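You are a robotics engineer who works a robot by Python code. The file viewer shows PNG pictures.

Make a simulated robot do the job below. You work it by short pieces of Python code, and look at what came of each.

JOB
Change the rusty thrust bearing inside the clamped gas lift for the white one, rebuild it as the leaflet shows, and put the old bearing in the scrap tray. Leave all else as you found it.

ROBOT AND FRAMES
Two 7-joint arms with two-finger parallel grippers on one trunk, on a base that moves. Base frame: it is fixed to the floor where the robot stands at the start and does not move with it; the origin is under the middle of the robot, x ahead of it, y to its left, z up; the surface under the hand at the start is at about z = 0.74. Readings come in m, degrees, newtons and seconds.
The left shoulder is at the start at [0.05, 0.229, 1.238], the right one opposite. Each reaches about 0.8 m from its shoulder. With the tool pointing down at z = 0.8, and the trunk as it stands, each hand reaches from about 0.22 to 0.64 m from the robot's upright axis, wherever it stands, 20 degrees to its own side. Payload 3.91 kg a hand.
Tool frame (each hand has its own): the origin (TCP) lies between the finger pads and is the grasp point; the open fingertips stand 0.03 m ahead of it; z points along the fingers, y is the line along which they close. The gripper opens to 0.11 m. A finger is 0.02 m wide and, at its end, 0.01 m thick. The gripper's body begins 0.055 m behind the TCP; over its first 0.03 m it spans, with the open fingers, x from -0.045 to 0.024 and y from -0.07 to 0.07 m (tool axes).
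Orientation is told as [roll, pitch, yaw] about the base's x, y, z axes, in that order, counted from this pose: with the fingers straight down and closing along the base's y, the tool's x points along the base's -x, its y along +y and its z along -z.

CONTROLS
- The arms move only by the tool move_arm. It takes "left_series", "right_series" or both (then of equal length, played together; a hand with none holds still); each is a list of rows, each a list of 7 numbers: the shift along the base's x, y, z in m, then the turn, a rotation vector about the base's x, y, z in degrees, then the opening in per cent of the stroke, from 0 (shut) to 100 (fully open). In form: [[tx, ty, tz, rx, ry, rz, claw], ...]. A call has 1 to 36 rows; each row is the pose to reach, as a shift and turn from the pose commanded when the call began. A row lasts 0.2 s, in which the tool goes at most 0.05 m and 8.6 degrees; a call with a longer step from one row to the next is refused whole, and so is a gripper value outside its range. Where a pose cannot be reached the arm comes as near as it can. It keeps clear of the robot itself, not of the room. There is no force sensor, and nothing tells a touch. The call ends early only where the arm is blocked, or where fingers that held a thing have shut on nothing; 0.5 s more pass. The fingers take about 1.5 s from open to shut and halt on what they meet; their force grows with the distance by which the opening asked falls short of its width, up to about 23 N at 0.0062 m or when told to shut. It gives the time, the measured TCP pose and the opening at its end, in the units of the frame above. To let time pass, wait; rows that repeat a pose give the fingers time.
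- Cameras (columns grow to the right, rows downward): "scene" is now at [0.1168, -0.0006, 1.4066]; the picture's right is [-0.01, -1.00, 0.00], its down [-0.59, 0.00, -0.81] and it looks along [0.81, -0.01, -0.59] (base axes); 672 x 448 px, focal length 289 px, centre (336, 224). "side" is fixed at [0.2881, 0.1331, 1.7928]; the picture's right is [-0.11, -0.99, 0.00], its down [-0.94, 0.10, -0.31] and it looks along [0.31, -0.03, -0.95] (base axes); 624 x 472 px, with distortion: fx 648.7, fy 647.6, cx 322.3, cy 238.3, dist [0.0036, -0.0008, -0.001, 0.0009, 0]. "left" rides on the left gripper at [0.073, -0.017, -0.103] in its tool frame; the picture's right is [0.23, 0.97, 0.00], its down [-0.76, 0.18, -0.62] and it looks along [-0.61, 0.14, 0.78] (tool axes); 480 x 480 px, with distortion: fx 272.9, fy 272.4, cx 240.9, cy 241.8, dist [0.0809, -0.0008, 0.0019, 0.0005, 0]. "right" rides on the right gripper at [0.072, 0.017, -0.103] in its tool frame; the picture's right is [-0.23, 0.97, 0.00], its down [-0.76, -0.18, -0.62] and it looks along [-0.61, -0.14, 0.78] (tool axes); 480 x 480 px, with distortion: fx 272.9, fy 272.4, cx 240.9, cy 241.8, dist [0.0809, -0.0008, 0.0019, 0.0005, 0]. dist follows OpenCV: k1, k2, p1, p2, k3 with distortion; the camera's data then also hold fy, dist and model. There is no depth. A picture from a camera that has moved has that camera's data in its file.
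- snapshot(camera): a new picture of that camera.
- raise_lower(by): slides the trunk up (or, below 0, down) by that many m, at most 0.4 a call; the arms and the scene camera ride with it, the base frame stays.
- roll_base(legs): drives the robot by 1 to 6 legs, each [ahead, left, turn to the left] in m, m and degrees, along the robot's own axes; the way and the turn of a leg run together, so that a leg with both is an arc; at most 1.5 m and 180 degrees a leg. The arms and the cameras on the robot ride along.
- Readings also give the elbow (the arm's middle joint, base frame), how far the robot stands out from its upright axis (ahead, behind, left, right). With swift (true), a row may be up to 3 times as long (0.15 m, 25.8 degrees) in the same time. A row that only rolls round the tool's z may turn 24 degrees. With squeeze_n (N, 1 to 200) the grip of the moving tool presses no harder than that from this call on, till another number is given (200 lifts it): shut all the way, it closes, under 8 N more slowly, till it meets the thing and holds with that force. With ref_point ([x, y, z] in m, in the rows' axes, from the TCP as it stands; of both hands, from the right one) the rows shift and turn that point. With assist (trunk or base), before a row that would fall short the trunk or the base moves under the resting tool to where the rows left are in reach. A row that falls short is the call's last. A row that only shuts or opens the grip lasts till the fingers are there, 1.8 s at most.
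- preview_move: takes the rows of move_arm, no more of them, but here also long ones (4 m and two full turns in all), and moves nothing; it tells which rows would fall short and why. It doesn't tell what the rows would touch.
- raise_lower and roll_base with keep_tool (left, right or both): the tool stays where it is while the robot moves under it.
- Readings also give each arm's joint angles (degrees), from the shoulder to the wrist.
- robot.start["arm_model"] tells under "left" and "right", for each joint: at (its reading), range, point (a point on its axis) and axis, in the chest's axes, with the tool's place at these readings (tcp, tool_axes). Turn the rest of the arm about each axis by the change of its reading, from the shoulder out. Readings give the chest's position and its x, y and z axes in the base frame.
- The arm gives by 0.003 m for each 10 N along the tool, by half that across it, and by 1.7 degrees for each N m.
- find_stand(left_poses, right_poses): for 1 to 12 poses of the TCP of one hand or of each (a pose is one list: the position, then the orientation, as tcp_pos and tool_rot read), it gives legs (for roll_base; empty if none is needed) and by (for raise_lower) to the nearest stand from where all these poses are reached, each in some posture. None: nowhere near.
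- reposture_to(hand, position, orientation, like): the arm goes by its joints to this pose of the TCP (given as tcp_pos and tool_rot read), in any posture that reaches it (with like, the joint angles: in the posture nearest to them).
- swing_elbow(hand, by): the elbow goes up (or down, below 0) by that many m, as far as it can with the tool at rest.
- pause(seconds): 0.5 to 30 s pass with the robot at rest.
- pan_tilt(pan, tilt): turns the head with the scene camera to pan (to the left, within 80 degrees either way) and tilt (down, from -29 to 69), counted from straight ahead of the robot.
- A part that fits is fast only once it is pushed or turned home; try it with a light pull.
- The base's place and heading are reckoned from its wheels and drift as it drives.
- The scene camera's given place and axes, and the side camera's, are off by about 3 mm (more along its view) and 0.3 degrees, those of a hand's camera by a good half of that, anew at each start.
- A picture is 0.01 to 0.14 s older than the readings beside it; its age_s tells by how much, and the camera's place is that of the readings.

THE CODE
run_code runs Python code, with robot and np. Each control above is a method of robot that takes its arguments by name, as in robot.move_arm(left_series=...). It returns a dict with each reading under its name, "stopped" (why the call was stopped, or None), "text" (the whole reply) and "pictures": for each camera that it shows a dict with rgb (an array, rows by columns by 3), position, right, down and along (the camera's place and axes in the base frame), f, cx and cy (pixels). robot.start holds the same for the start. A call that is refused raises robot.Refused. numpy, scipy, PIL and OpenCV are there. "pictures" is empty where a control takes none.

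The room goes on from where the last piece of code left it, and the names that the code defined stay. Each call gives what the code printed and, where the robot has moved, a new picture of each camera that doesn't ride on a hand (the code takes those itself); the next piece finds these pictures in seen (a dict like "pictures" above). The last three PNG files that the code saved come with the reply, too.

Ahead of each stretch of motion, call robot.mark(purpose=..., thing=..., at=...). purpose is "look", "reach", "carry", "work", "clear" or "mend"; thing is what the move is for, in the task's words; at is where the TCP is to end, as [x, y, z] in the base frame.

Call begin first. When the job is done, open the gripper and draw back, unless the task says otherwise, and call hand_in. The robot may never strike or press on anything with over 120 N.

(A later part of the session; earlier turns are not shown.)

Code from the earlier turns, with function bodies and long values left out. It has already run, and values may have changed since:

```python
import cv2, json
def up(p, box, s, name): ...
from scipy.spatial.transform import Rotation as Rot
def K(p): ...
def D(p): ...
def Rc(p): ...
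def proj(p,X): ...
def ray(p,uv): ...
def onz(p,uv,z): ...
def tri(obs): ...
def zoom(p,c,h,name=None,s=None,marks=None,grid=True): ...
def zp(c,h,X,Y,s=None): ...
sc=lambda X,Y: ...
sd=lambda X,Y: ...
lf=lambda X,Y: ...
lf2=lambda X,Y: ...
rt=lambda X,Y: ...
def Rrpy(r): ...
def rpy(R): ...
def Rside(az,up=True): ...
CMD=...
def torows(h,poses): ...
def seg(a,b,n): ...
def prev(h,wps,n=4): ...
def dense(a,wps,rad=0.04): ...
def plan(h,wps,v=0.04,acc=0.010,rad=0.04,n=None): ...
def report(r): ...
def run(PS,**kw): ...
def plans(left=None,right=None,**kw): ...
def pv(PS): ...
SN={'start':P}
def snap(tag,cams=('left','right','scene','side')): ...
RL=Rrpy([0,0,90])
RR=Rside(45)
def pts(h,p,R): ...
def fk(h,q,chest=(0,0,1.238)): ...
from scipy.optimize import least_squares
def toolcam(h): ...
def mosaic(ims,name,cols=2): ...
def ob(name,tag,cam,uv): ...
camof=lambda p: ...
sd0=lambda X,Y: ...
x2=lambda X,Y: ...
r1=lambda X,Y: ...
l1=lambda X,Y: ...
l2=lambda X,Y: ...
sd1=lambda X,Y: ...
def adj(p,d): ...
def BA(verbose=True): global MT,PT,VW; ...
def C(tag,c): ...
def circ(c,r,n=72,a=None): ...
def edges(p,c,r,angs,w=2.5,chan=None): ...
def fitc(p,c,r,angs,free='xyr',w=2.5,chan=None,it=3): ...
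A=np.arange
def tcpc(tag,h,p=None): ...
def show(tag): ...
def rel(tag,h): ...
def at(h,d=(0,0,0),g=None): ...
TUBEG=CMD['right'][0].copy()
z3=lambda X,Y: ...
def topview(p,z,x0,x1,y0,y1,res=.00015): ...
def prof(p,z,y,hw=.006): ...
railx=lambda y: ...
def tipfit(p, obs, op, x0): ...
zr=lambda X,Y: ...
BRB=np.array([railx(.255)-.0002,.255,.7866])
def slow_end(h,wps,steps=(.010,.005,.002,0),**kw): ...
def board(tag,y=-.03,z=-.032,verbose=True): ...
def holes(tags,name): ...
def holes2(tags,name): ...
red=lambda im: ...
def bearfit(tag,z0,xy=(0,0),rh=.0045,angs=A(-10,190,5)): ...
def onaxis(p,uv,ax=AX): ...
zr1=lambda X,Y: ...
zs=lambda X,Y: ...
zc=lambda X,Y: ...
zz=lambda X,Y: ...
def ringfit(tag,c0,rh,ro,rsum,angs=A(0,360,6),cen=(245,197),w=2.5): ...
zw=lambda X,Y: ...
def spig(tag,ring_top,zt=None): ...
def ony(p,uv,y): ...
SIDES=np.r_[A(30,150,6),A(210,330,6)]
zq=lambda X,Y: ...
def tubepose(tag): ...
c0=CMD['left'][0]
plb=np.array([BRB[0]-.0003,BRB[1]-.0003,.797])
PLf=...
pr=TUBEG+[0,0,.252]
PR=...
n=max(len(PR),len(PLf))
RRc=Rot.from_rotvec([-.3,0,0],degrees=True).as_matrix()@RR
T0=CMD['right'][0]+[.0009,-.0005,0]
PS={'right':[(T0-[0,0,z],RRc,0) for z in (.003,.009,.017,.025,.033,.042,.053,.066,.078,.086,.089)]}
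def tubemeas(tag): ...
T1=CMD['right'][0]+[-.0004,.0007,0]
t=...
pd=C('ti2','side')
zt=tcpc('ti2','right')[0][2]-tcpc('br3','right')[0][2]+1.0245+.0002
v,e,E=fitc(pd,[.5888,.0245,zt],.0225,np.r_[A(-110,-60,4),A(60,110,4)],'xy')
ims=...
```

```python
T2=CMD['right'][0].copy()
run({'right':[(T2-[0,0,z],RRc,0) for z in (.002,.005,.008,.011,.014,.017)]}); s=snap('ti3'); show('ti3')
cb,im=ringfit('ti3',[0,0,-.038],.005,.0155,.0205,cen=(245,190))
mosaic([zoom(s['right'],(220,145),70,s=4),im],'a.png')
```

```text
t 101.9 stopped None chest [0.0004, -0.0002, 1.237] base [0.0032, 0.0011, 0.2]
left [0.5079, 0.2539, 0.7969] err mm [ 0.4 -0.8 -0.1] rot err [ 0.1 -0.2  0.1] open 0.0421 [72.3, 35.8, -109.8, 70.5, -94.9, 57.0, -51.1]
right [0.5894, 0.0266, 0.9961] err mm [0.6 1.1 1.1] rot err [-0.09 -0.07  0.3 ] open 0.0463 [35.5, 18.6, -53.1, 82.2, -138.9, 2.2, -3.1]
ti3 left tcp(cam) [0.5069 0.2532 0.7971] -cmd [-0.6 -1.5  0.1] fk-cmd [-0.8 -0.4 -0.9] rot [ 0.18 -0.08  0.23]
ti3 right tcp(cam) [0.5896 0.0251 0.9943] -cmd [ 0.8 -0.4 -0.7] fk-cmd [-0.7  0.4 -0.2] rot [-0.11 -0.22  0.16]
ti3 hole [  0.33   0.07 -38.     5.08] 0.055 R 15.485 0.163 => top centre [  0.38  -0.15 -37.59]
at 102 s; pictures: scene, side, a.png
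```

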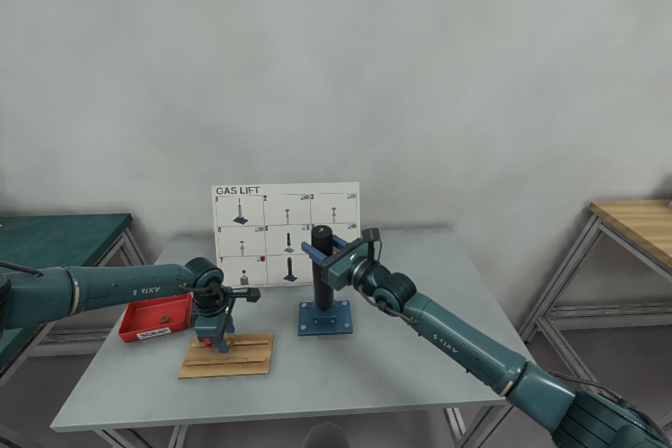

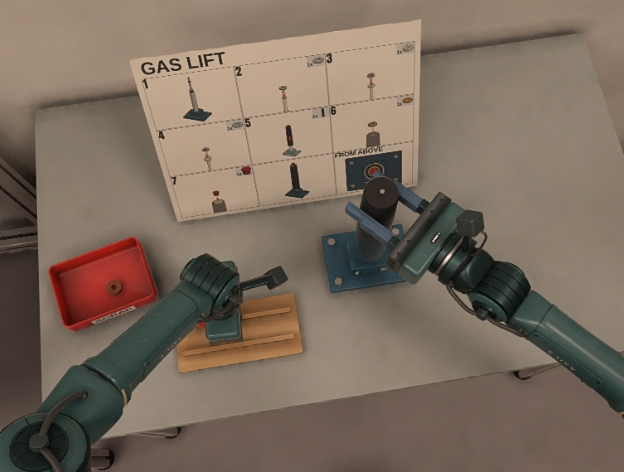

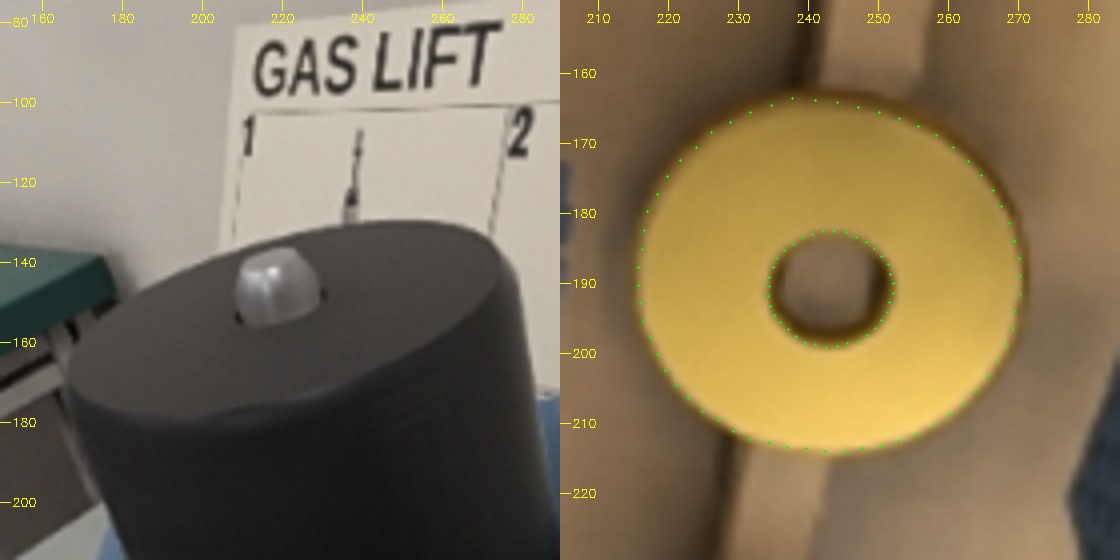

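```python
d=np.array([.0003,0,-.0103])
robot.mark(purpose='carry',thing='outer tube with the upper washer',at=(CMD['right'][0]-[0,0,.0105]).tolist())
r=run({'right':[at('right',(0,0,-z)) for z in (.003,.006,.009,.0105,.0105)],'left':[at('left',d*k) for k in (.3,.65,.9,1)]+[at('left',d,0)]}); s=snap('ti4'); show('ti4')
cb,im=ringfit('ti4',[0,0,-.0273],.005,.0155,.0205,angs=SIDES)
mosaic([zoom(SN['br2']['right'],(218,138),40,s=7),zoom(s['right'],(218,138),40,s=7),im],'a.png',3)
```

```text
t 103.8 stopped None chest [0.0003, -0.0002, 1.237] base [0.0032, 0.0011, 0.2]
left [0.5081, 0.2557, 0.787] err mm [0.3 1.  0.3] rot err [ 0.1 -0.1  0.1] open 0.0315 [70.9, 34.7, -109.6, 68.0, -94.6, 56.1, -52.3]
right [0.5892, 0.0244, 0.9844] err mm [ 0.4 -1.1 -0.1] rot err [-0.19 -0.11  0.  ] open 0.0463 [35.7, 18.6, -54.5, 80.6, -138.4, 0.2, -3.2]
ti4 left tcp(cam) [0.5096 0.2556 0.7879] -cmd [1.8 0.9 1.2] fk-cmd [ 0.4  0.4 -1.5] rot [ 0.04 -0.04  0.01]
ti4 right tcp(cam) [0.5896 0.0251 0.9852] -cmd [ 0.8 -0.4  0.7] fk-cmd [-0.6  0.7  0.4] rot [-0.2  -0.29 -0.  ]
ti4 hole [ -0.01   0.11 -27.3    5.05] 0.061 R 15.436 0.132 => top centre [ -0.02   0.15 -27.37]
at 104 s; pictures: scene, side, a.png
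```

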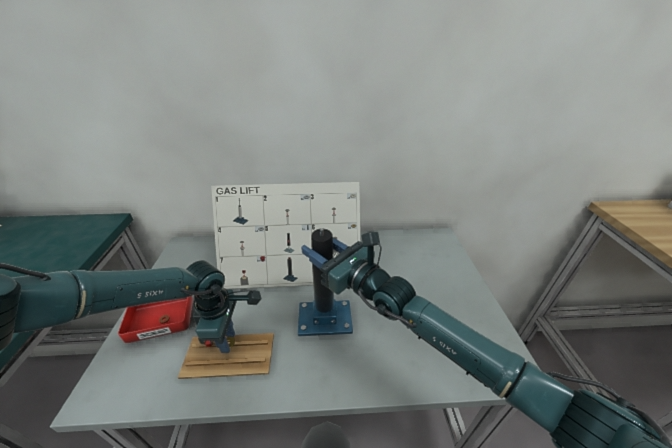

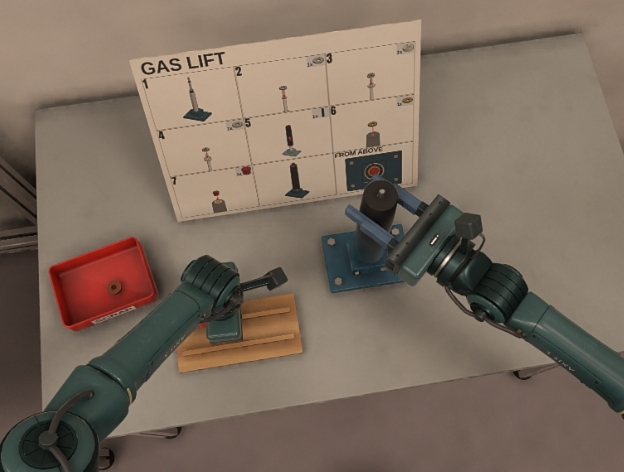

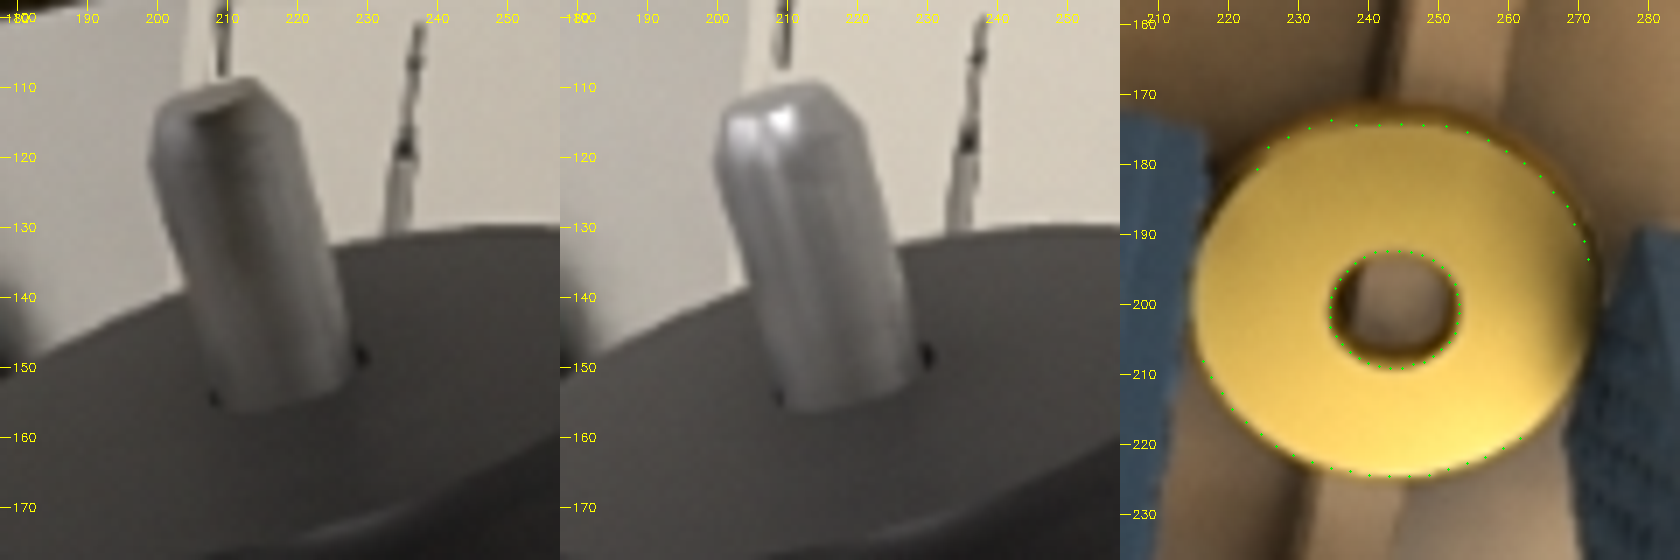

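```python
HOV=np.array([.5877,.0245,1.075]); c0=CMD['left'][0]
PLf=slow_end('left',[((c0[0],c0[1],.89),RL,0),((.555,.14,1.105),RL,0),((HOV[0],HOV[1],1.105),RL,0),(HOV,RL,0)],steps=(.002,0),rad=[.08,.08,.02],acc=.008)
PS={'left':PLf,'right':[at('right',g=58)]*len(PLf)}
t=pv(PS);print(t,len(PLf))
if t=='every row is in reach':
    robot.mark(purpose='carry',thing='brass washer',at=[HOV[0],HOV[1],1.056])
    run(PS); s=snap('bb0'); show('bb0')
    cb2,im=ringfit('bb0',cb,.005,.0155,.0205,angs=SIDES,cen=(245,190))
    mosaic([zoom(s['right'],(212,120),56,s=5),im],'a.png')
    q=tubepose('ti4');q=tubepose('bb0')
```

```text
every row is in reach 18
t 108.4 stopped None chest [-0.0, -0.0002, 1.2376] base [0.0032, 0.0011, 0.2]
left [0.5872, 0.0246, 1.0735] err mm [-0.5  0.1 -1.5] rot err [ 0.1 -0.1  0.1] open 0.0315 [96.7, 1.8, -99.0, 46.7, -79.2, 88.3, -45.7]
right [0.59, 0.0262, 0.9841] err mm [ 1.2  0.7 -0.4] rot err [ 0.11 -0.05  0.2 ] open 0.0643 [35.6, 18.6, -54.5, 80.5, -138.4, 0.1, -3.2]
bb0 left tcp(cam) [0.5874 0.0246 1.0764] -cmd [-0.3  0.1  1.4] fk-cmd [-0.1 -0.2  0.3] rot [-0.01 -0.11  0.01]
bb0 right tcp(cam) [0.5872 0.0249 0.9843] -cmd [-1.6 -0.6 -0.2] fk-cmd [-0.7  0.3 -0.2] rot [-0.15 -0.19  0.23]
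bb0 hole [  0.06   0.16 -27.37   4.98] 0.056 R 16.038 0.428 => top centre [  0.51  -1.6  -24.24]
ti4 hole px [219.34 151.85] [-0.7  -1.19 40.    3.88]
bb0 hole px [220.38 148.27] [ 2.05  1.28 40.    3.96]
at 108 s; pictures: scene, side, a.png
```

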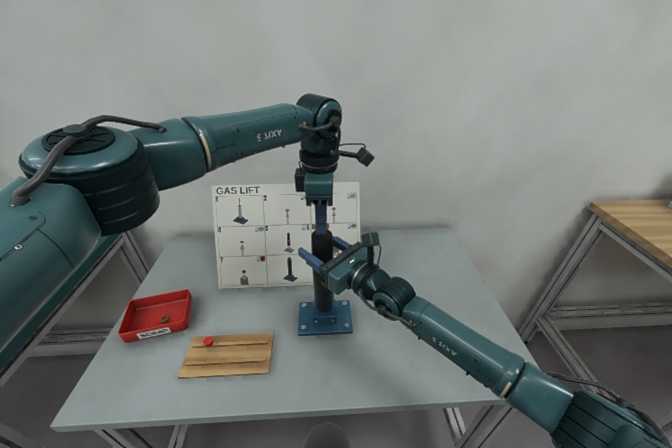

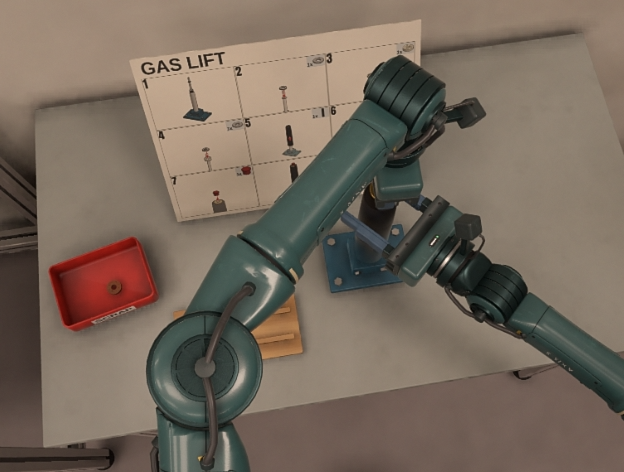

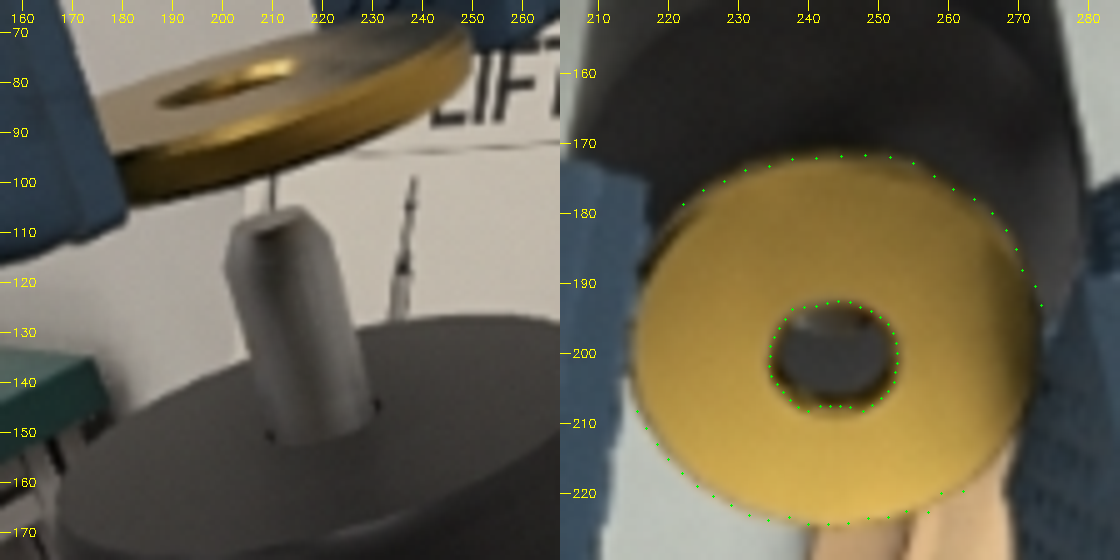

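```python
def offs(tag,partL,partR_uv,tipR_uv,tipL_uv,tipL_off=(0,0,0)):
    "tip minus part point, from both hand cameras"
    pL=rel(tag,'left'); pR=rel(tag,'right'); tip=onaxis(pR,tipR_uv,np.zeros(2))
    def res(d): d=d*1e-3; return np.r_[proj(pR,tip-d)[0]-partR_uv, proj(pL,np.array(partL)+d+tipL_off)[0]-tipL_uv]
    s=least_squares(res,[0,0,-5.]); print('offset mm',s.x.round(2),s.fun.round(2)); return s.x*1e-3
zq=lambda X,Y:zp((212,120),56,X,Y,5)
d=offs('bb0',cb,zq(229,82),zq(272,218),zp((245,190),40,829-560,331,7),(0,.0028,0))
pL=rel('bb0','left'); v,e,E=fitc(pL,[0,0,cb[2]+d[2]-.0145],.021,A(200,340,5),'xy',w=3,chan=red);print(v*1e3,e)
```

```text
offset mm [-0.02 -0.69 -8.23] [ 0.02  0.   -0.02 -0.03]
[  0.5266  -0.0132 -50.1014  21.    ] 0.139
at 108 s; pictures: none, as the robot has not moved
```

```python
H0=CMD['left'][0]+[0,-.0005,0]
run({'left':[(H0-[0,0,z],RL,0) for z in (.002,.005,.008,.012,.016,.0185)]}); s=snap('bb1')
mosaic([zoom(s['right'],(218,135),56,s=5),zoom(s['left'],(245,198),40,s=7)],'a.png')
```

```text
t 109.9 stopped None chest [0.0001, -0.0002, 1.2376] base [0.0032, 0.0011, 0.2]
left [0.588, 0.0237, 1.056] err mm [ 0.3 -0.3 -0.5] rot err [ 0.1 -0.1  0.1] open 0.0315 [94.9, 1.8, -99.6, 46.9, -80.0, 86.5, -45.5]
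right [0.5901, 0.0262, 0.9841] err mm [ 1.3  0.7 -0.4] rot err [ 0.01 -0.07  0.2 ] open 0.0643 [35.6, 18.6, -54.5, 80.5, -138.4, 0.1, -3.2]
at 110 s; pictures: scene, side, a.png
```

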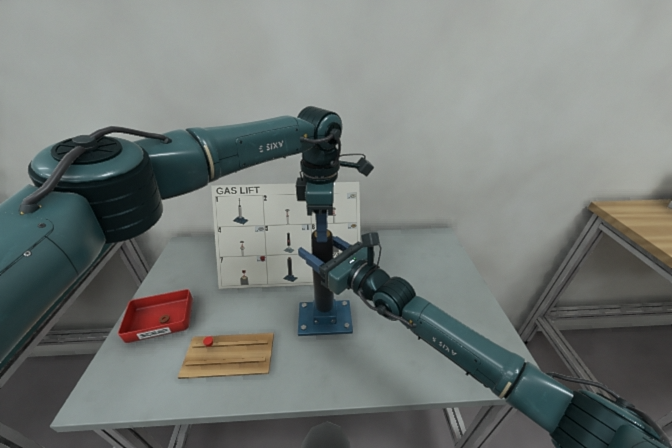

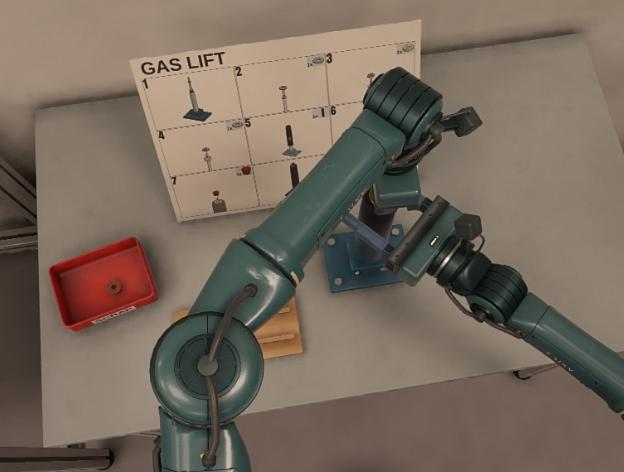

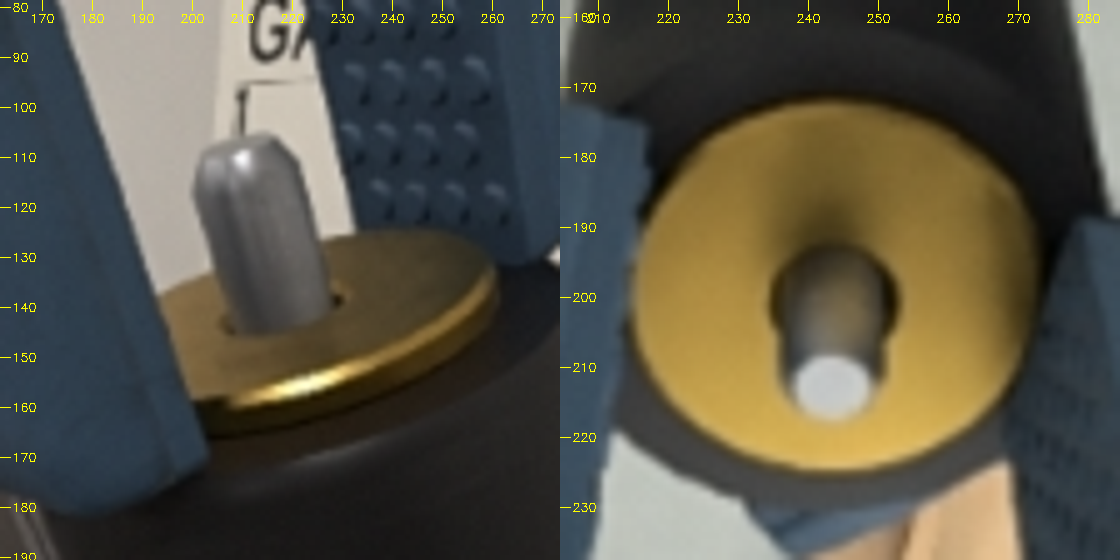

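```python
robot.mark(purpose='clear',thing='brass washer',at=CMD['left'][0].tolist())
run({'left':[at('left',g=38)]}); c0=CMD['left'][0]
pl=np.array([.5058,.2998,.7880])
PS={'left':slow_end('left',[((c0[0],c0[1],1.10),RL,38),((.555,.14,1.10),RL,35),((pl[0],pl[1],.89),RL,32),(pl,RL,32)],steps=(.003,0),rad=[.02,.08,.08],acc=.008)}
t=pv(PS);print(t,len(PS['left']))
if t=='every row is in reach':
    robot.mark(purpose='reach',thing='red cap',at=pl.tolist())
    run(PS); s=snap('cc0'); show('cc0')
    def capfit(tag,z=-.0175):
        p=rel(tag,'left'); v,e,E=fitc(p,[0,0,z],.011,A(20,160,5),'xy',w=3,chan=lambda im:im[...,1]); v2,e2,E2=fitc(p,[0,0,z-.0145],.0085,A(225,335,5),'xy',w=3,chan=lambda im:im[...,1]); print(tag,(v*1e3).round(2),e,(v2*1e3).round(2),e2)
        return zoom(p,(245,205),40,s=7,marks=np.r_[E,E2])
    mosaic([capfit('cap3'),capfit('cc0'),zoom(s['right'],(218,135),56,s=5)],'a.png',3)
```

```text
t 110.5 stopped None chest [-0.0, -0.0002, 1.2376] base [0.0032, 0.0011, 0.2]
left [0.5879, 0.0238, 1.0559] err mm [ 0.2 -0.2 -0.6] rot err [ 0.1 -0.1  0.1] open 0.0424 [94.9, 1.8, -99.6, 46.9, -80.0, 86.5, -45.5]
right [0.5901, 0.0262, 0.9841] err mm [ 1.3  0.7 -0.4] rot err [-0.09 -0.1   0.1 ] open 0.0643 [35.6, 18.6, -54.5, 80.5, -138.4, 0.1, -3.2]
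every row is in reach 19
t 114.6 stopped None chest [0.0001, -0.0002, 1.238] base [0.0032, 0.0011, 0.2]
left [0.505, 0.3011, 0.7878] err mm [-0.8  1.3 -0.2] rot err [-0.   0.2  0.2] open 0.0365 [71.2, 39.4, -110.0, 67.5, -92.2, 55.3, -58.4]
right [0.5901, 0.0263, 0.9841] err mm [ 1.3  0.8 -0.4] rot err [-0.09 -0.09  0.2 ] open 0.0643 [35.6, 18.6, -54.5, 80.5, -138.4, 0.0, -3.2]
cc0 left tcp(cam) [0.5053 0.2996 0.7901] -cmd [-0.5 -0.2  2.1] fk-cmd [-0.6  0.5  0.2] rot [-0.01  0.22  0.06]
cc0 right tcp(cam) [0.5873 0.025  0.9843] -cmd [-1.5 -0.5 -0.2] fk-cmd [-0.7  0.3  0.5] rot [-0.16 -0.17  0.23]
cap3 [  0.07   0.31 -17.5   11.  ] 0.114 [ -0.11   0.13 -32.     8.5 ] 0.05
cc0 [  0.77  -0.7  -17.5   11.  ] 0.108 [  0.58  -0.55 -32.     8.5 ] 0.077
at 115 s; pictures: scene, side, a.png
```

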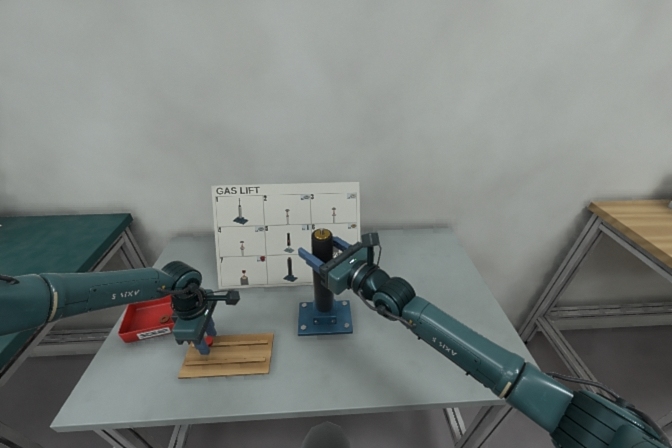

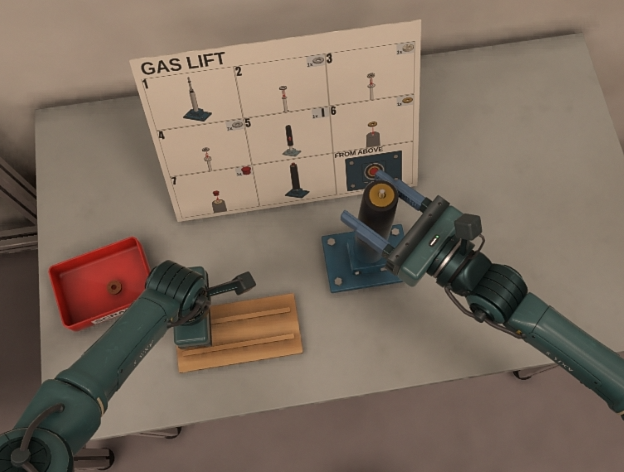

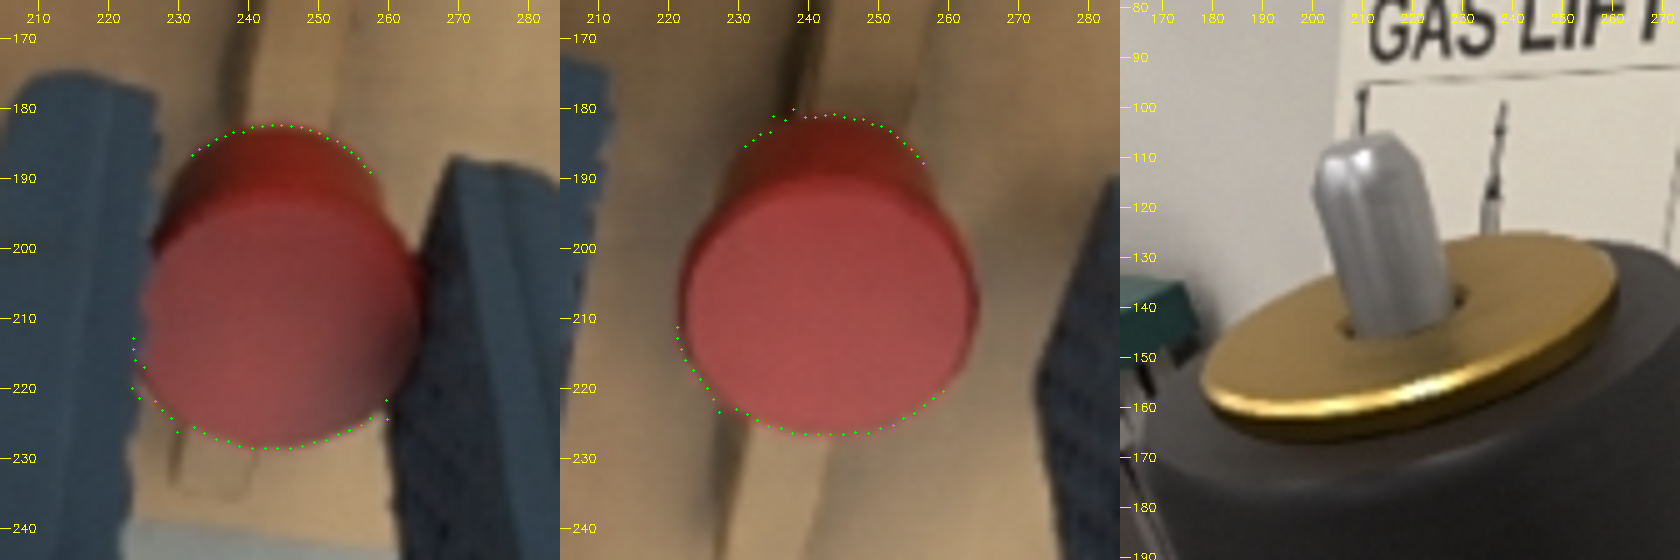

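```python
d=np.array([.0005,-.0003,-.0005])
r=run({'left':[at('left',d,26),at('left',d,0)]},squeeze_n=200); snap('cc1',('left',)); ims=[capfit('cc1')]
HOV=np.array([.5878,.0243,1.0762]); c0=CMD['left'][0]
PS={'left':slow_end('left',[((c0[0],c0[1],.89),RL,0),((.555,.14,1.107),RL,0),((HOV[0],HOV[1],1.107),RL,0),(HOV,RL,0)],steps=(.002,0),rad=[.08,.08,.02],acc=.008)}
t=pv(PS);print(t)
if t=='every row is in reach' and .019<r['left_opening']<.024:
    robot.mark(purpose='carry',thing='red cap',at=[HOV[0],HOV[1],1.061])
    run(PS); s=snap('cc2'); show('cc2')
    ims+=[capfit('cc2')]; zoom(s['right'],(208,95),56,'b.png')
mosaic(ims,'a.png')
```

```text
t 115.6 stopped None chest [-0.0, -0.0002, 1.238] base [0.0032, 0.0011, 0.2]
left [0.5066, 0.2993, 0.7894] err mm [ 0.3 -0.2  1.9] rot err [-0.   0.2  0.2] open 0.0206 [71.2, 39.2, -109.9, 67.1, -92.0, 55.4, -58.6]
right [0.5901, 0.0262, 0.9842] err mm [ 1.3  0.7 -0.3] rot err [-0.18 -0.13  0.2 ] open 0.0643 [35.7, 18.6, -54.6, 80.5, -138.4, 0.0, -3.2]
cc1 [  0.17  -0.6  -17.5   11.  ] 0.1 [  0.12  -0.51 -32.     8.5 ] 0.116
every row is in reach
t 119.8 stopped None chest [-0.0002, -0.0008, 1.2397] base [0.0032, 0.0011, 0.2]
left [0.5884, 0.0241, 1.0751] err mm [ 0.6 -0.2 -1.1] rot err [-0.   0.1  0.2] open 0.0206 [96.6, 1.6, -99.0, 46.2, -79.1, 88.4, -46.0]
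right [0.5901, 0.0262, 0.9842] err mm [ 1.3  0.7 -0.3] rot err [-0.09 -0.1   0.3 ] open 0.0643 [35.7, 18.6, -54.7, 80.3, -138.3, -0.2, -3.2]
cc2 left tcp(cam) [0.5882 0.0245 1.0761] -cmd [ 0.4  0.2 -0.1] fk-cmd [ 0.2 -0.1  0.7] rot [ 0.05  0.09 -0.03]
cc2 right tcp(cam) [0.5872 0.0249 0.9844] -cmd [-1.6 -0.6 -0.1] fk-cmd [-0.4  0.4  1.4] rot [-0.17 -0.19  0.23]
cc2 [  0.14  -0.76 -17.5   11.  ] 0.069 [  0.11  -0.42 -32.     8.5 ] 0.215
at 120 s; pictures: scene, side, b.png, a.png
```

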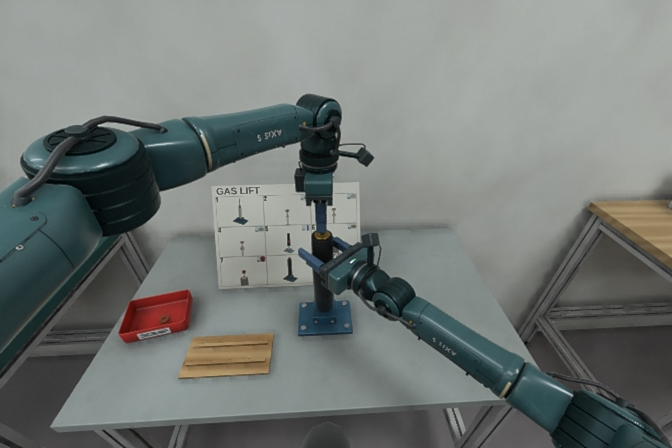

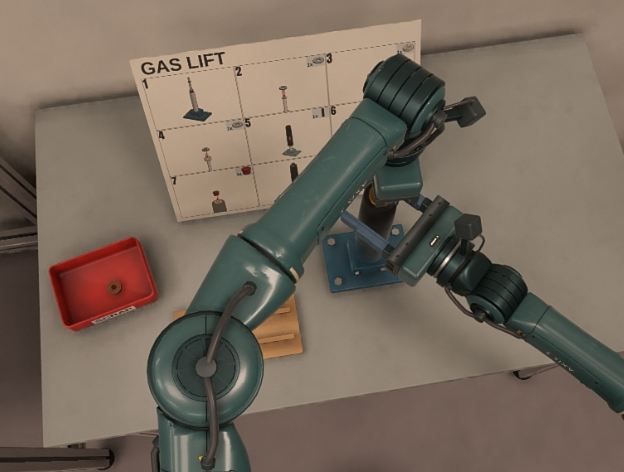

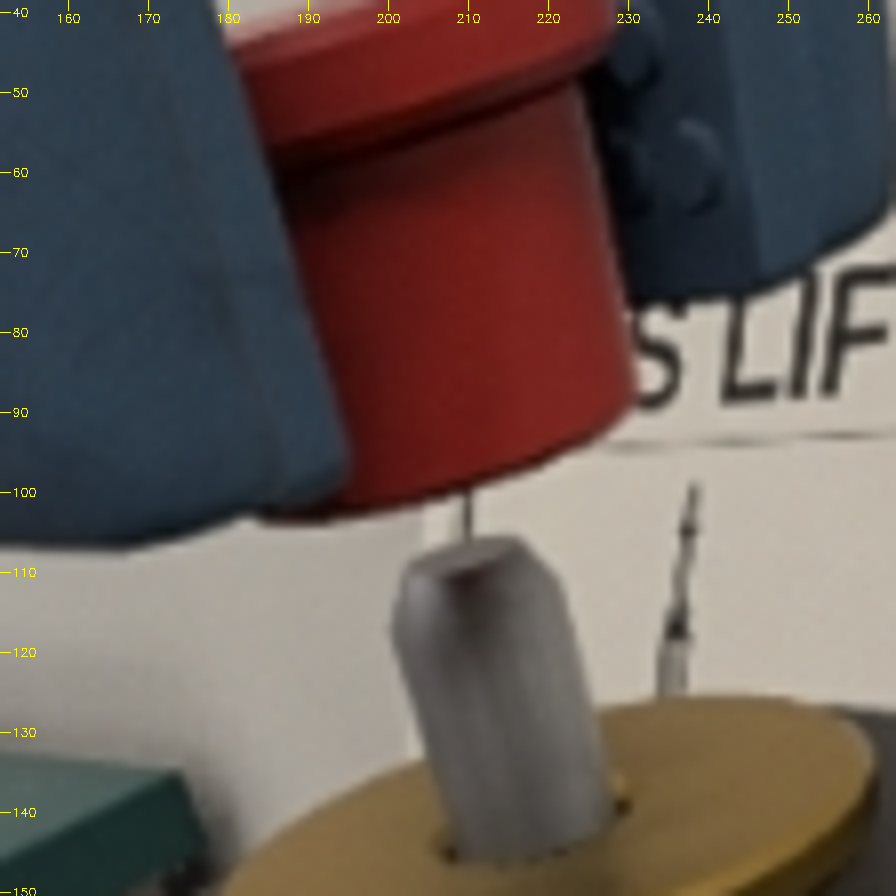

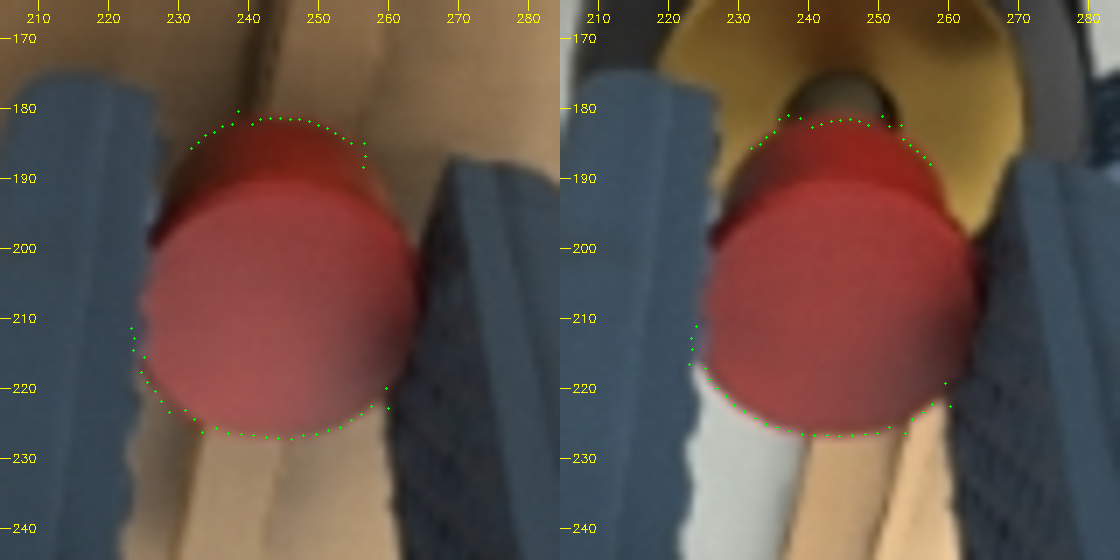

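```python
pR=rel('cc2','right'); pL=rel('cc2','left'); zq=lambda X,Y:zp((208,95),56,X,Y)
tip=onaxis(pR,zq(467,556),np.zeros(2)); print('tip',tip*1e3)
v,e,E=fitc(pR,tip+[0,0,.0045],.0085,A(190,300,5),'z',w=3,chan=lambda im:im[...,1]); print('cap bottom',v*1e3,e); dz=v[2]-tip[2]
p1=rel('bb1','left')
t1,e,_=fitc(p1,onz(p1,zp((245,198),40,832-560,387,7),-.016),.0028,A(0,360,15),'xyr',w=1.5,chan=red); b1,e,_=fitc(p1,[0,0,-.0286],.016,A(205,335,5),'xy',w=2.5,chan=red); print('bb1 tip',t1*1e3,'brass',b1*1e3)
b2,e,E2=fitc(pL,[-.001,0,-.032-dz-.0126],.016,A(175,335,5),'xy',w=3,chan=red); print('brass now',b2*1e3,e)
off=b2[:2]+t1[:2]-b1[:2]-[.00012,-.0005]; print('spigot - cap',off*1e3)
c=tip+[-off[0],-off[1],dz]
m=np.r_[circ(tip,.0028,16),circ(c,.0085,40),circ(c+[0,0,.006],.0085,40),circ(tip-[0,0,.006],.004,24)]
zoom(pR,(208,95),56,'b.png',marks=proj(pR,m))
```

```text
tip [ 0.6097 -0.4471 55.1457]
cap bottom [ 0.6097 -0.4471 58.9887  8.5   ] 0.139
bb1 tip [  0.202    0.5226 -16.       2.6732] brass [ -0.0601   0.4601 -28.6     16.    ]
brass now [ -0.3947  -0.4169 -48.4429  16.    ] 0.103
spigot - cap [-0.2527  0.1456]
at 120 s; pictures: b.png
```

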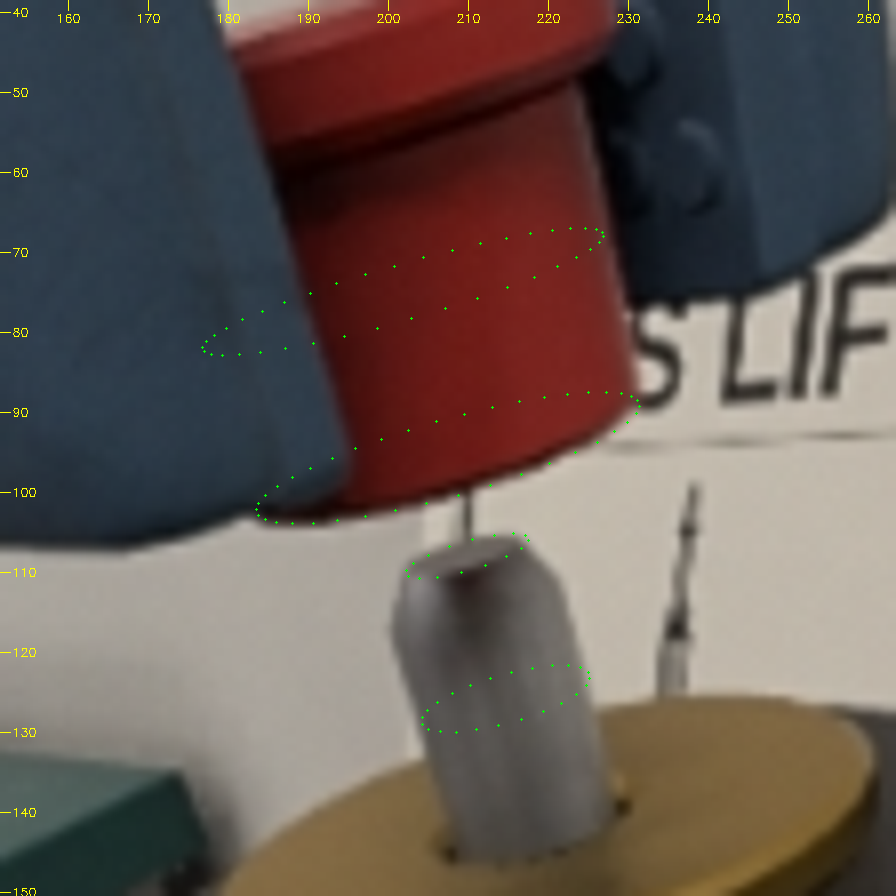

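```python
H0=CMD['left'][0]+[-.0002,.0001,0]
robot.mark(purpose='work',thing='red cap: press home',at=(H0-[0,0,.018]).tolist())
run({'left':[(H0-[0,0,z],RL,0) for z in (.002,.004,.0065,.009,.012,.015,.018)]}); s=snap('cc3'); show('cc3')
def capgap(tag):
    p=rel(tag,'right')
    b,e,E=fitc(p,[.0003,-.0002,.043 if tag.startswith('cap') else .0438],.0157,A(-15,25,3),'z',w=4,chan=red)
    v,e2,E2=fitc(p,[.0003,-.0002,b[2]+.016],.0107,A(20,90,4),'z',w=5,chan=lambda im:im[...,0]-im[...,1])
    print(tag,'brass top',round(b[2]*1e3,2),'cap top',round(v[2]*1e3,2),'diff',round((v[2]-b[2])*1e3,2))
    return zoom(p,(218,125),56,s=5,marks=np.r_[E,E2])
mosaic([capgap('cap1'),capgap('cc3'),capfit('cc3')],'a.png',3)
```

```text
t 121.6 stopped None chest [-0.0008, -0.0004, 1.2395] base [0.0032, 0.0011, 0.2]
left [0.5884, 0.0246, 1.0629] err mm [0.8 0.2 4.7] rot err [-0.1 -0.2  0.2] open 0.0206 [95.4, 1.8, -99.4, 46.7, -79.8, 87.0, -45.6]
right [0.5881, 0.0255, 0.986] err mm [-0.7  0.   1.5] rot err [-0.07 -0.16  0.1 ] open 0.0643 [35.8, 18.6, -54.8, 80.2, -138.3, -0.2, -3.2]
cc3 left tcp(cam) [0.5876 0.025  1.0645] -cmd [-0.   0.6  6.3] fk-cmd [ 0.7 -0.1  5.3] rot [-0.09  0.03  0.22]
cc3 right tcp(cam) [0.5887 0.0253 0.9847] -cmd [-0.1 -0.2  0.2] fk-cmd [-0.1  0.5  0.9] rot [-0.19 -0.18  0.09]
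cap1 brass top 43.28 cap top 59.03 diff 15.75
cc3 brass top 42.84 cap top 60.0 diff 17.16
cc3 [  0.18  -0.82 -17.5   11.  ] 0.25 [ -0.09  -0.62 -32.     8.5 ] 0.117
at 122 s; pictures: scene, side, a.png
```

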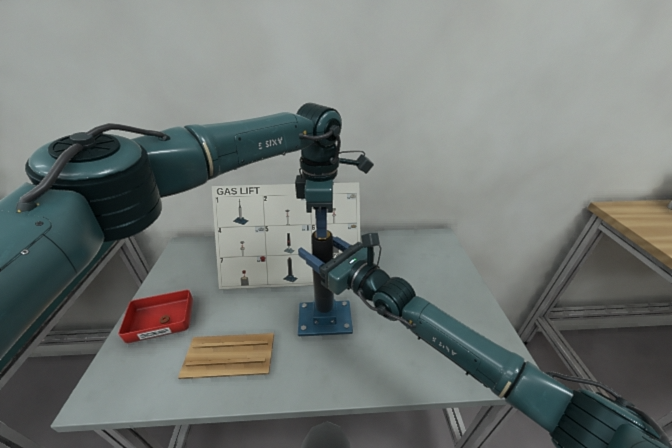

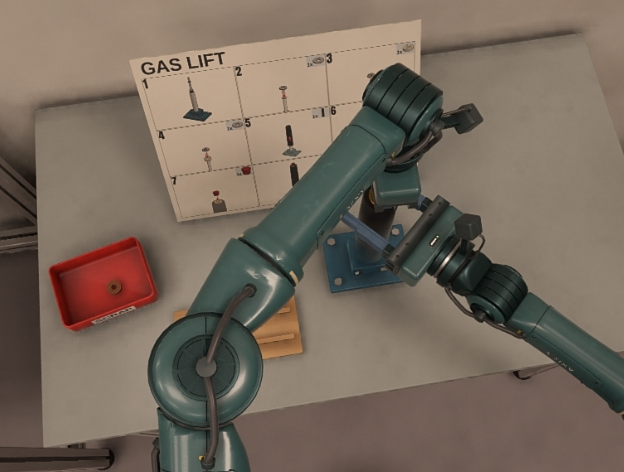

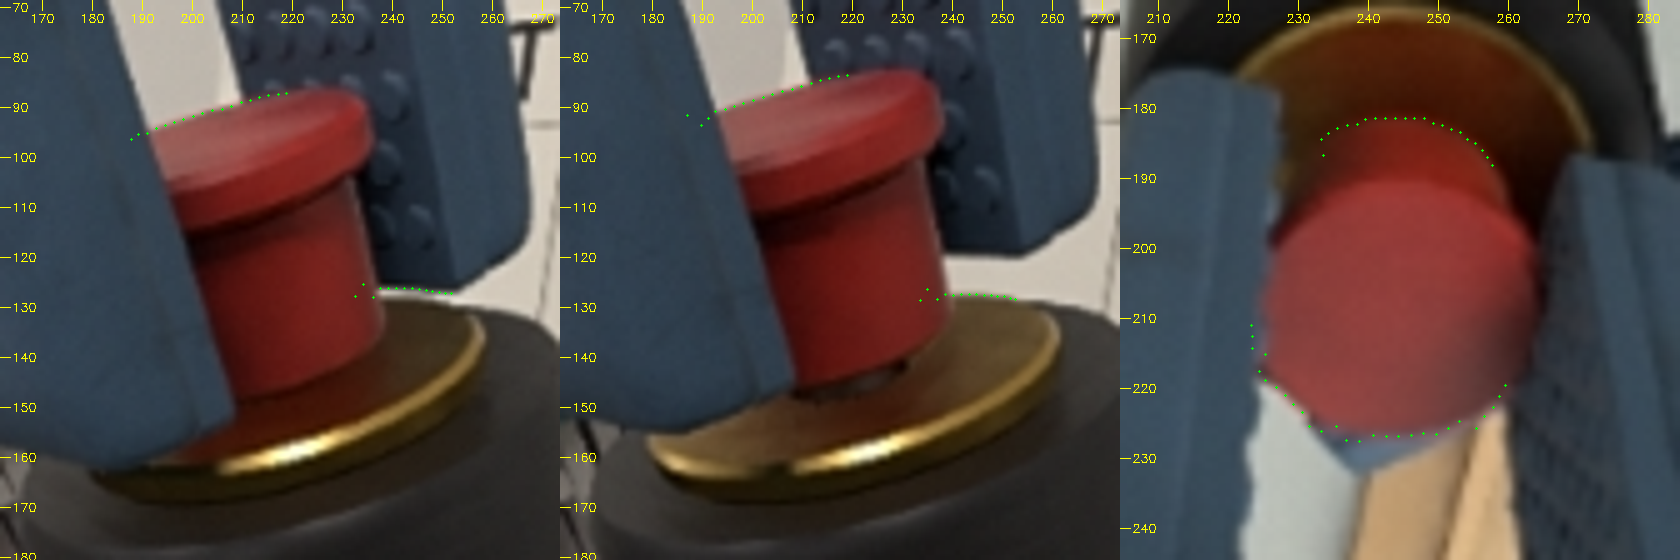

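```python
robot.mark(purpose='work',thing='red cap: press home',at=(H0-[0,0,.0215]).tolist())
run({'left':[(H0-[0,0,z],RL,0) for z in (.020,.0215)]}); s=snap('cc4'); show('cc4')
mosaic([capgap('cap1'),capgap('cc4'),capfit('cc4')],'a.png',3)
```

```text
t 122.2 stopped None chest [-0.001, -0.0006, 1.2395] base [0.0032, 0.0011, 0.2]
left [0.5875, 0.0246, 1.0621] err mm [-0.1  0.2  7.4] rot err [-0.2 -0.2  0.2] open 0.0206 [95.3, 1.9, -99.4, 46.8, -79.8, 86.8, -45.7]
right [0.5879, 0.0253, 0.9862] err mm [-0.9 -0.2  1.7] rot err [-0.06 -0.18  0.  ] open 0.0643 [35.8, 18.6, -54.7, 80.2, -138.3, -0.2, -3.2]
cc4 left tcp(cam) [0.5877 0.0252 1.0631] -cmd [0.1 0.8 8.4] fk-cmd [ 0.9 -0.   7.8] rot [-0.08 -0.07  0.06]
cc4 right tcp(cam) [0.5885 0.0251 0.985 ] -cmd [-0.3 -0.4  0.5] fk-cmd [0.3 0.  1.4] rot [-0.18 -0.19  0.09]
cap1 brass top 43.28 cap top 59.03 diff 15.75
cc4 brass top 44.84 cap top 62.67 diff 17.84
cc4 [ -0.44   0.29 -17.5   11.  ] 0.679 [ -0.12  -0.58 -32.     8.5 ] 0.058
at 122 s; pictures: scene, side, a.png
```

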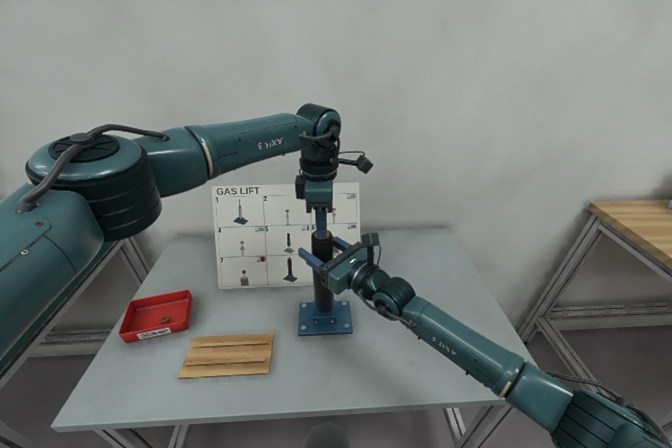

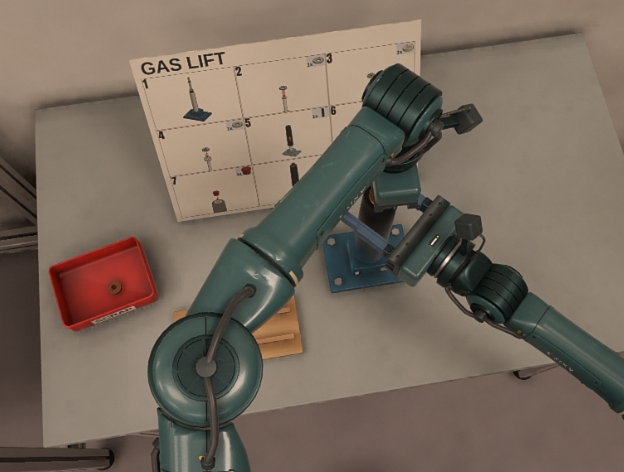

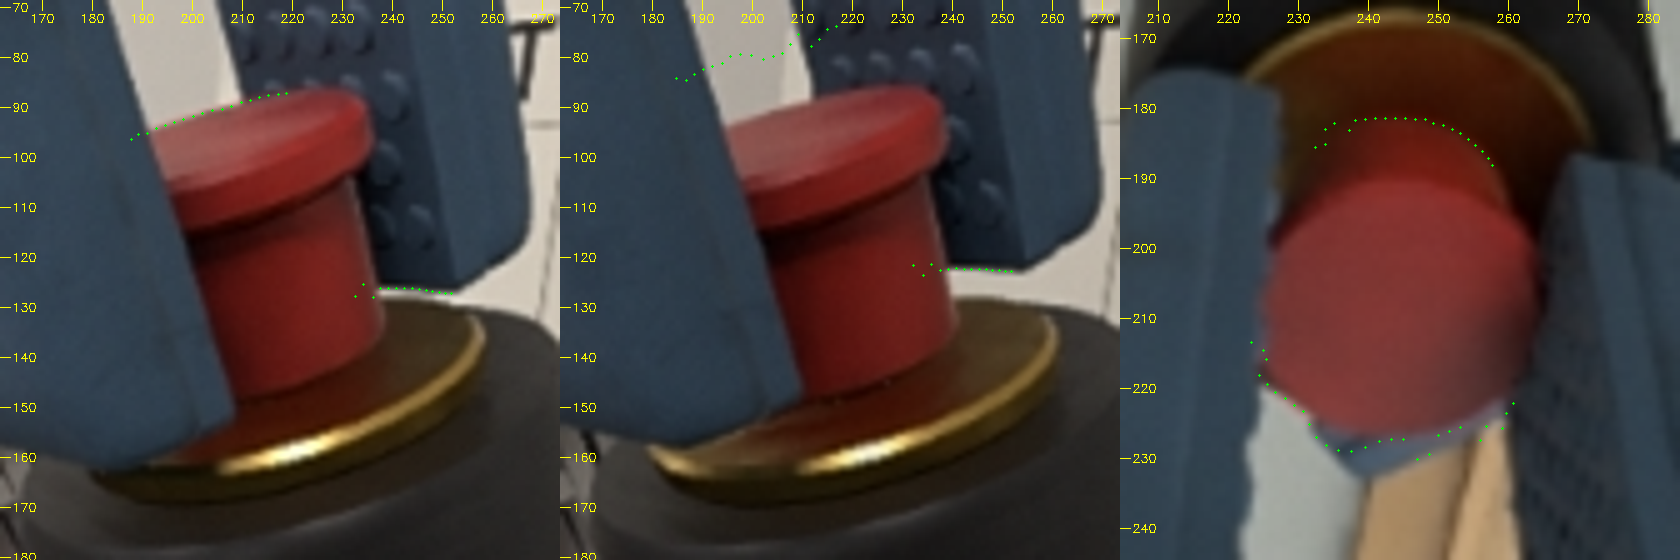

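```python
def shift(a,b,box):
    x0,y0,x1,y1=box; g=lambda im:im.astype(float)
    Y,X=np.mgrid[y0:y1,x0:x1]; Aa=g(a)[y0:y1,x0:x1]; Aa=(Aa-Aa.mean())/Aa.std(); best=None
    for dy in A(-8,8.01,.5):
        for dx in A(-4,4.01,.5):
            B=cv2.remap(b,(X+dx).astype(np.float32),(Y+dy).astype(np.float32),cv2.INTER_CUBIC).astype(float); e=((Aa-(B-B.mean())/B.std())**2).mean()
            if best is None or e<best[0]: best=(e,dx,dy)
    _,cx,cy=best
    for dy in cy+A(-.5,.51,.1):
        for dx in cx+A(-.5,.51,.1):
            B=cv2.remap(b,(X+dx).astype(np.float32),(Y+dy).astype(np.float32),cv2.INTER_CUBIC).astype(float); e=((Aa-(B-B.mean())/B.std())**2).mean()
            if e<best[0]: best=(e,dx,dy)
    return np.round(best,2)
def capgap(tag):
    a=SN['cap1']['right']['rgb'];b=SN[tag]['right']['rgb']
    rg=lambda im:np.clip(im[...,0].astype(np.float32)-im[...,1],0,60)
    c=shift(rg(a),rg(b),(200,80,243,112)); w=shift(a,b,(215,140,262,170))
    print(tag,'cap',c,'brass',w,'cap above old seat mm',round((w[2]*1.2-c[2])/3.2,2))
    return zoom(SN[tag]['right'],(218,125),56,s=5)
for t in ('cc3','cc4'): capgap(t)
```

```text
cc3 cap [ 0.01  1.9  -3.8 ] brass [ 0.05  2.8  -0.  ] cap above old seat mm 1.19
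cc4 cap [ 0.   2.8 -0.6] brass [0.02 3.1  0.1 ] cap above old seat mm 0.22
at 122 s; pictures: none, as the robot has not moved
```

```python
robot.mark(purpose='work',thing='red cap: press home and try with a light pull',at=(H0-[0,0,.012]).tolist())
run({'left':[(H0-[0,0,.0235],RL,0)]}); snap('cc5'); ims=[capgap('cap1'),capgap('cc5')]
run({'left':[(H0-[0,0,z],RL,0) for z in (.019,.0145,.0118)]}); snap('cc6'); show('cc6'); ims+=[capgap('cc6')]
mosaic(ims,'a.png',3); im=capfit('cc6')
```

```text
t 122.6 stopped None chest [-0.0012, -0.0004, 1.2395] base [0.0032, 0.0011, 0.2]
left [0.5874, 0.0245, 1.062] err mm [-0.2  0.1  9.3] rot err [-0.1 -0.3  0.2] open 0.0207 [95.3, 1.9, -99.4, 46.9, -79.9, 86.7, -45.5]
right [0.5877, 0.0257, 0.9862] err mm [-1.1  0.2  1.7] rot err [-0.06 -0.18  0.1 ] open 0.0643 [35.8, 18.6, -54.8, 80.2, -138.3, -0.2, -3.2]
cap1 cap [0. 0. 0.] brass [0. 0. 0.] cap above old seat mm 0.0
cc5 cap [ 0.01  4.1  -0.8 ] brass [0.02 4.   0.2 ] cap above old seat mm 0.32
t 123.4 stopped None chest [0.0002, -0.0012, 1.2388] base [0.0032, 0.0011, 0.2]
left [0.5876, 0.0245, 1.062] err mm [ 0.   0.1 -2.4] rot err [-0.   0.1  0.2] open 0.0206 [95.4, 2.0, -99.4, 47.1, -79.8, 87.0, -45.4]
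right [0.5884, 0.0259, 0.9847] err mm [-0.4  0.4  0.2] rot err [ 0.   -0.05  0.1 ] open 0.0643 [35.8, 18.6, -54.7, 80.3, -138.3, -0.1, -3.2]
cc6 left tcp(cam) [0.5878 0.0233 1.0617] -cmd [ 0.2 -1.1 -2.7] fk-cmd [-0.1  0.2 -1.9] rot [-0.03 -0.05  0.06]
cc6 right tcp(cam) [0.5896 0.0263 0.9852] -cmd [0.8 0.8 0.7] fk-cmd [-0.   0.4  1.1] rot [-0.05 -0.08  0.04]
cc6 cap [ 0.01  0.6  -3.1 ] brass [ 0.02  0.6  -1.5 ] cap above old seat mm 0.41
cc6 [  0.24  -0.68 -17.5   11.  ] 0.301 [ -0.06  -0.56 -32.     8.5 ] 0.078
at 123 s; pictures: scene, side, a.png
```

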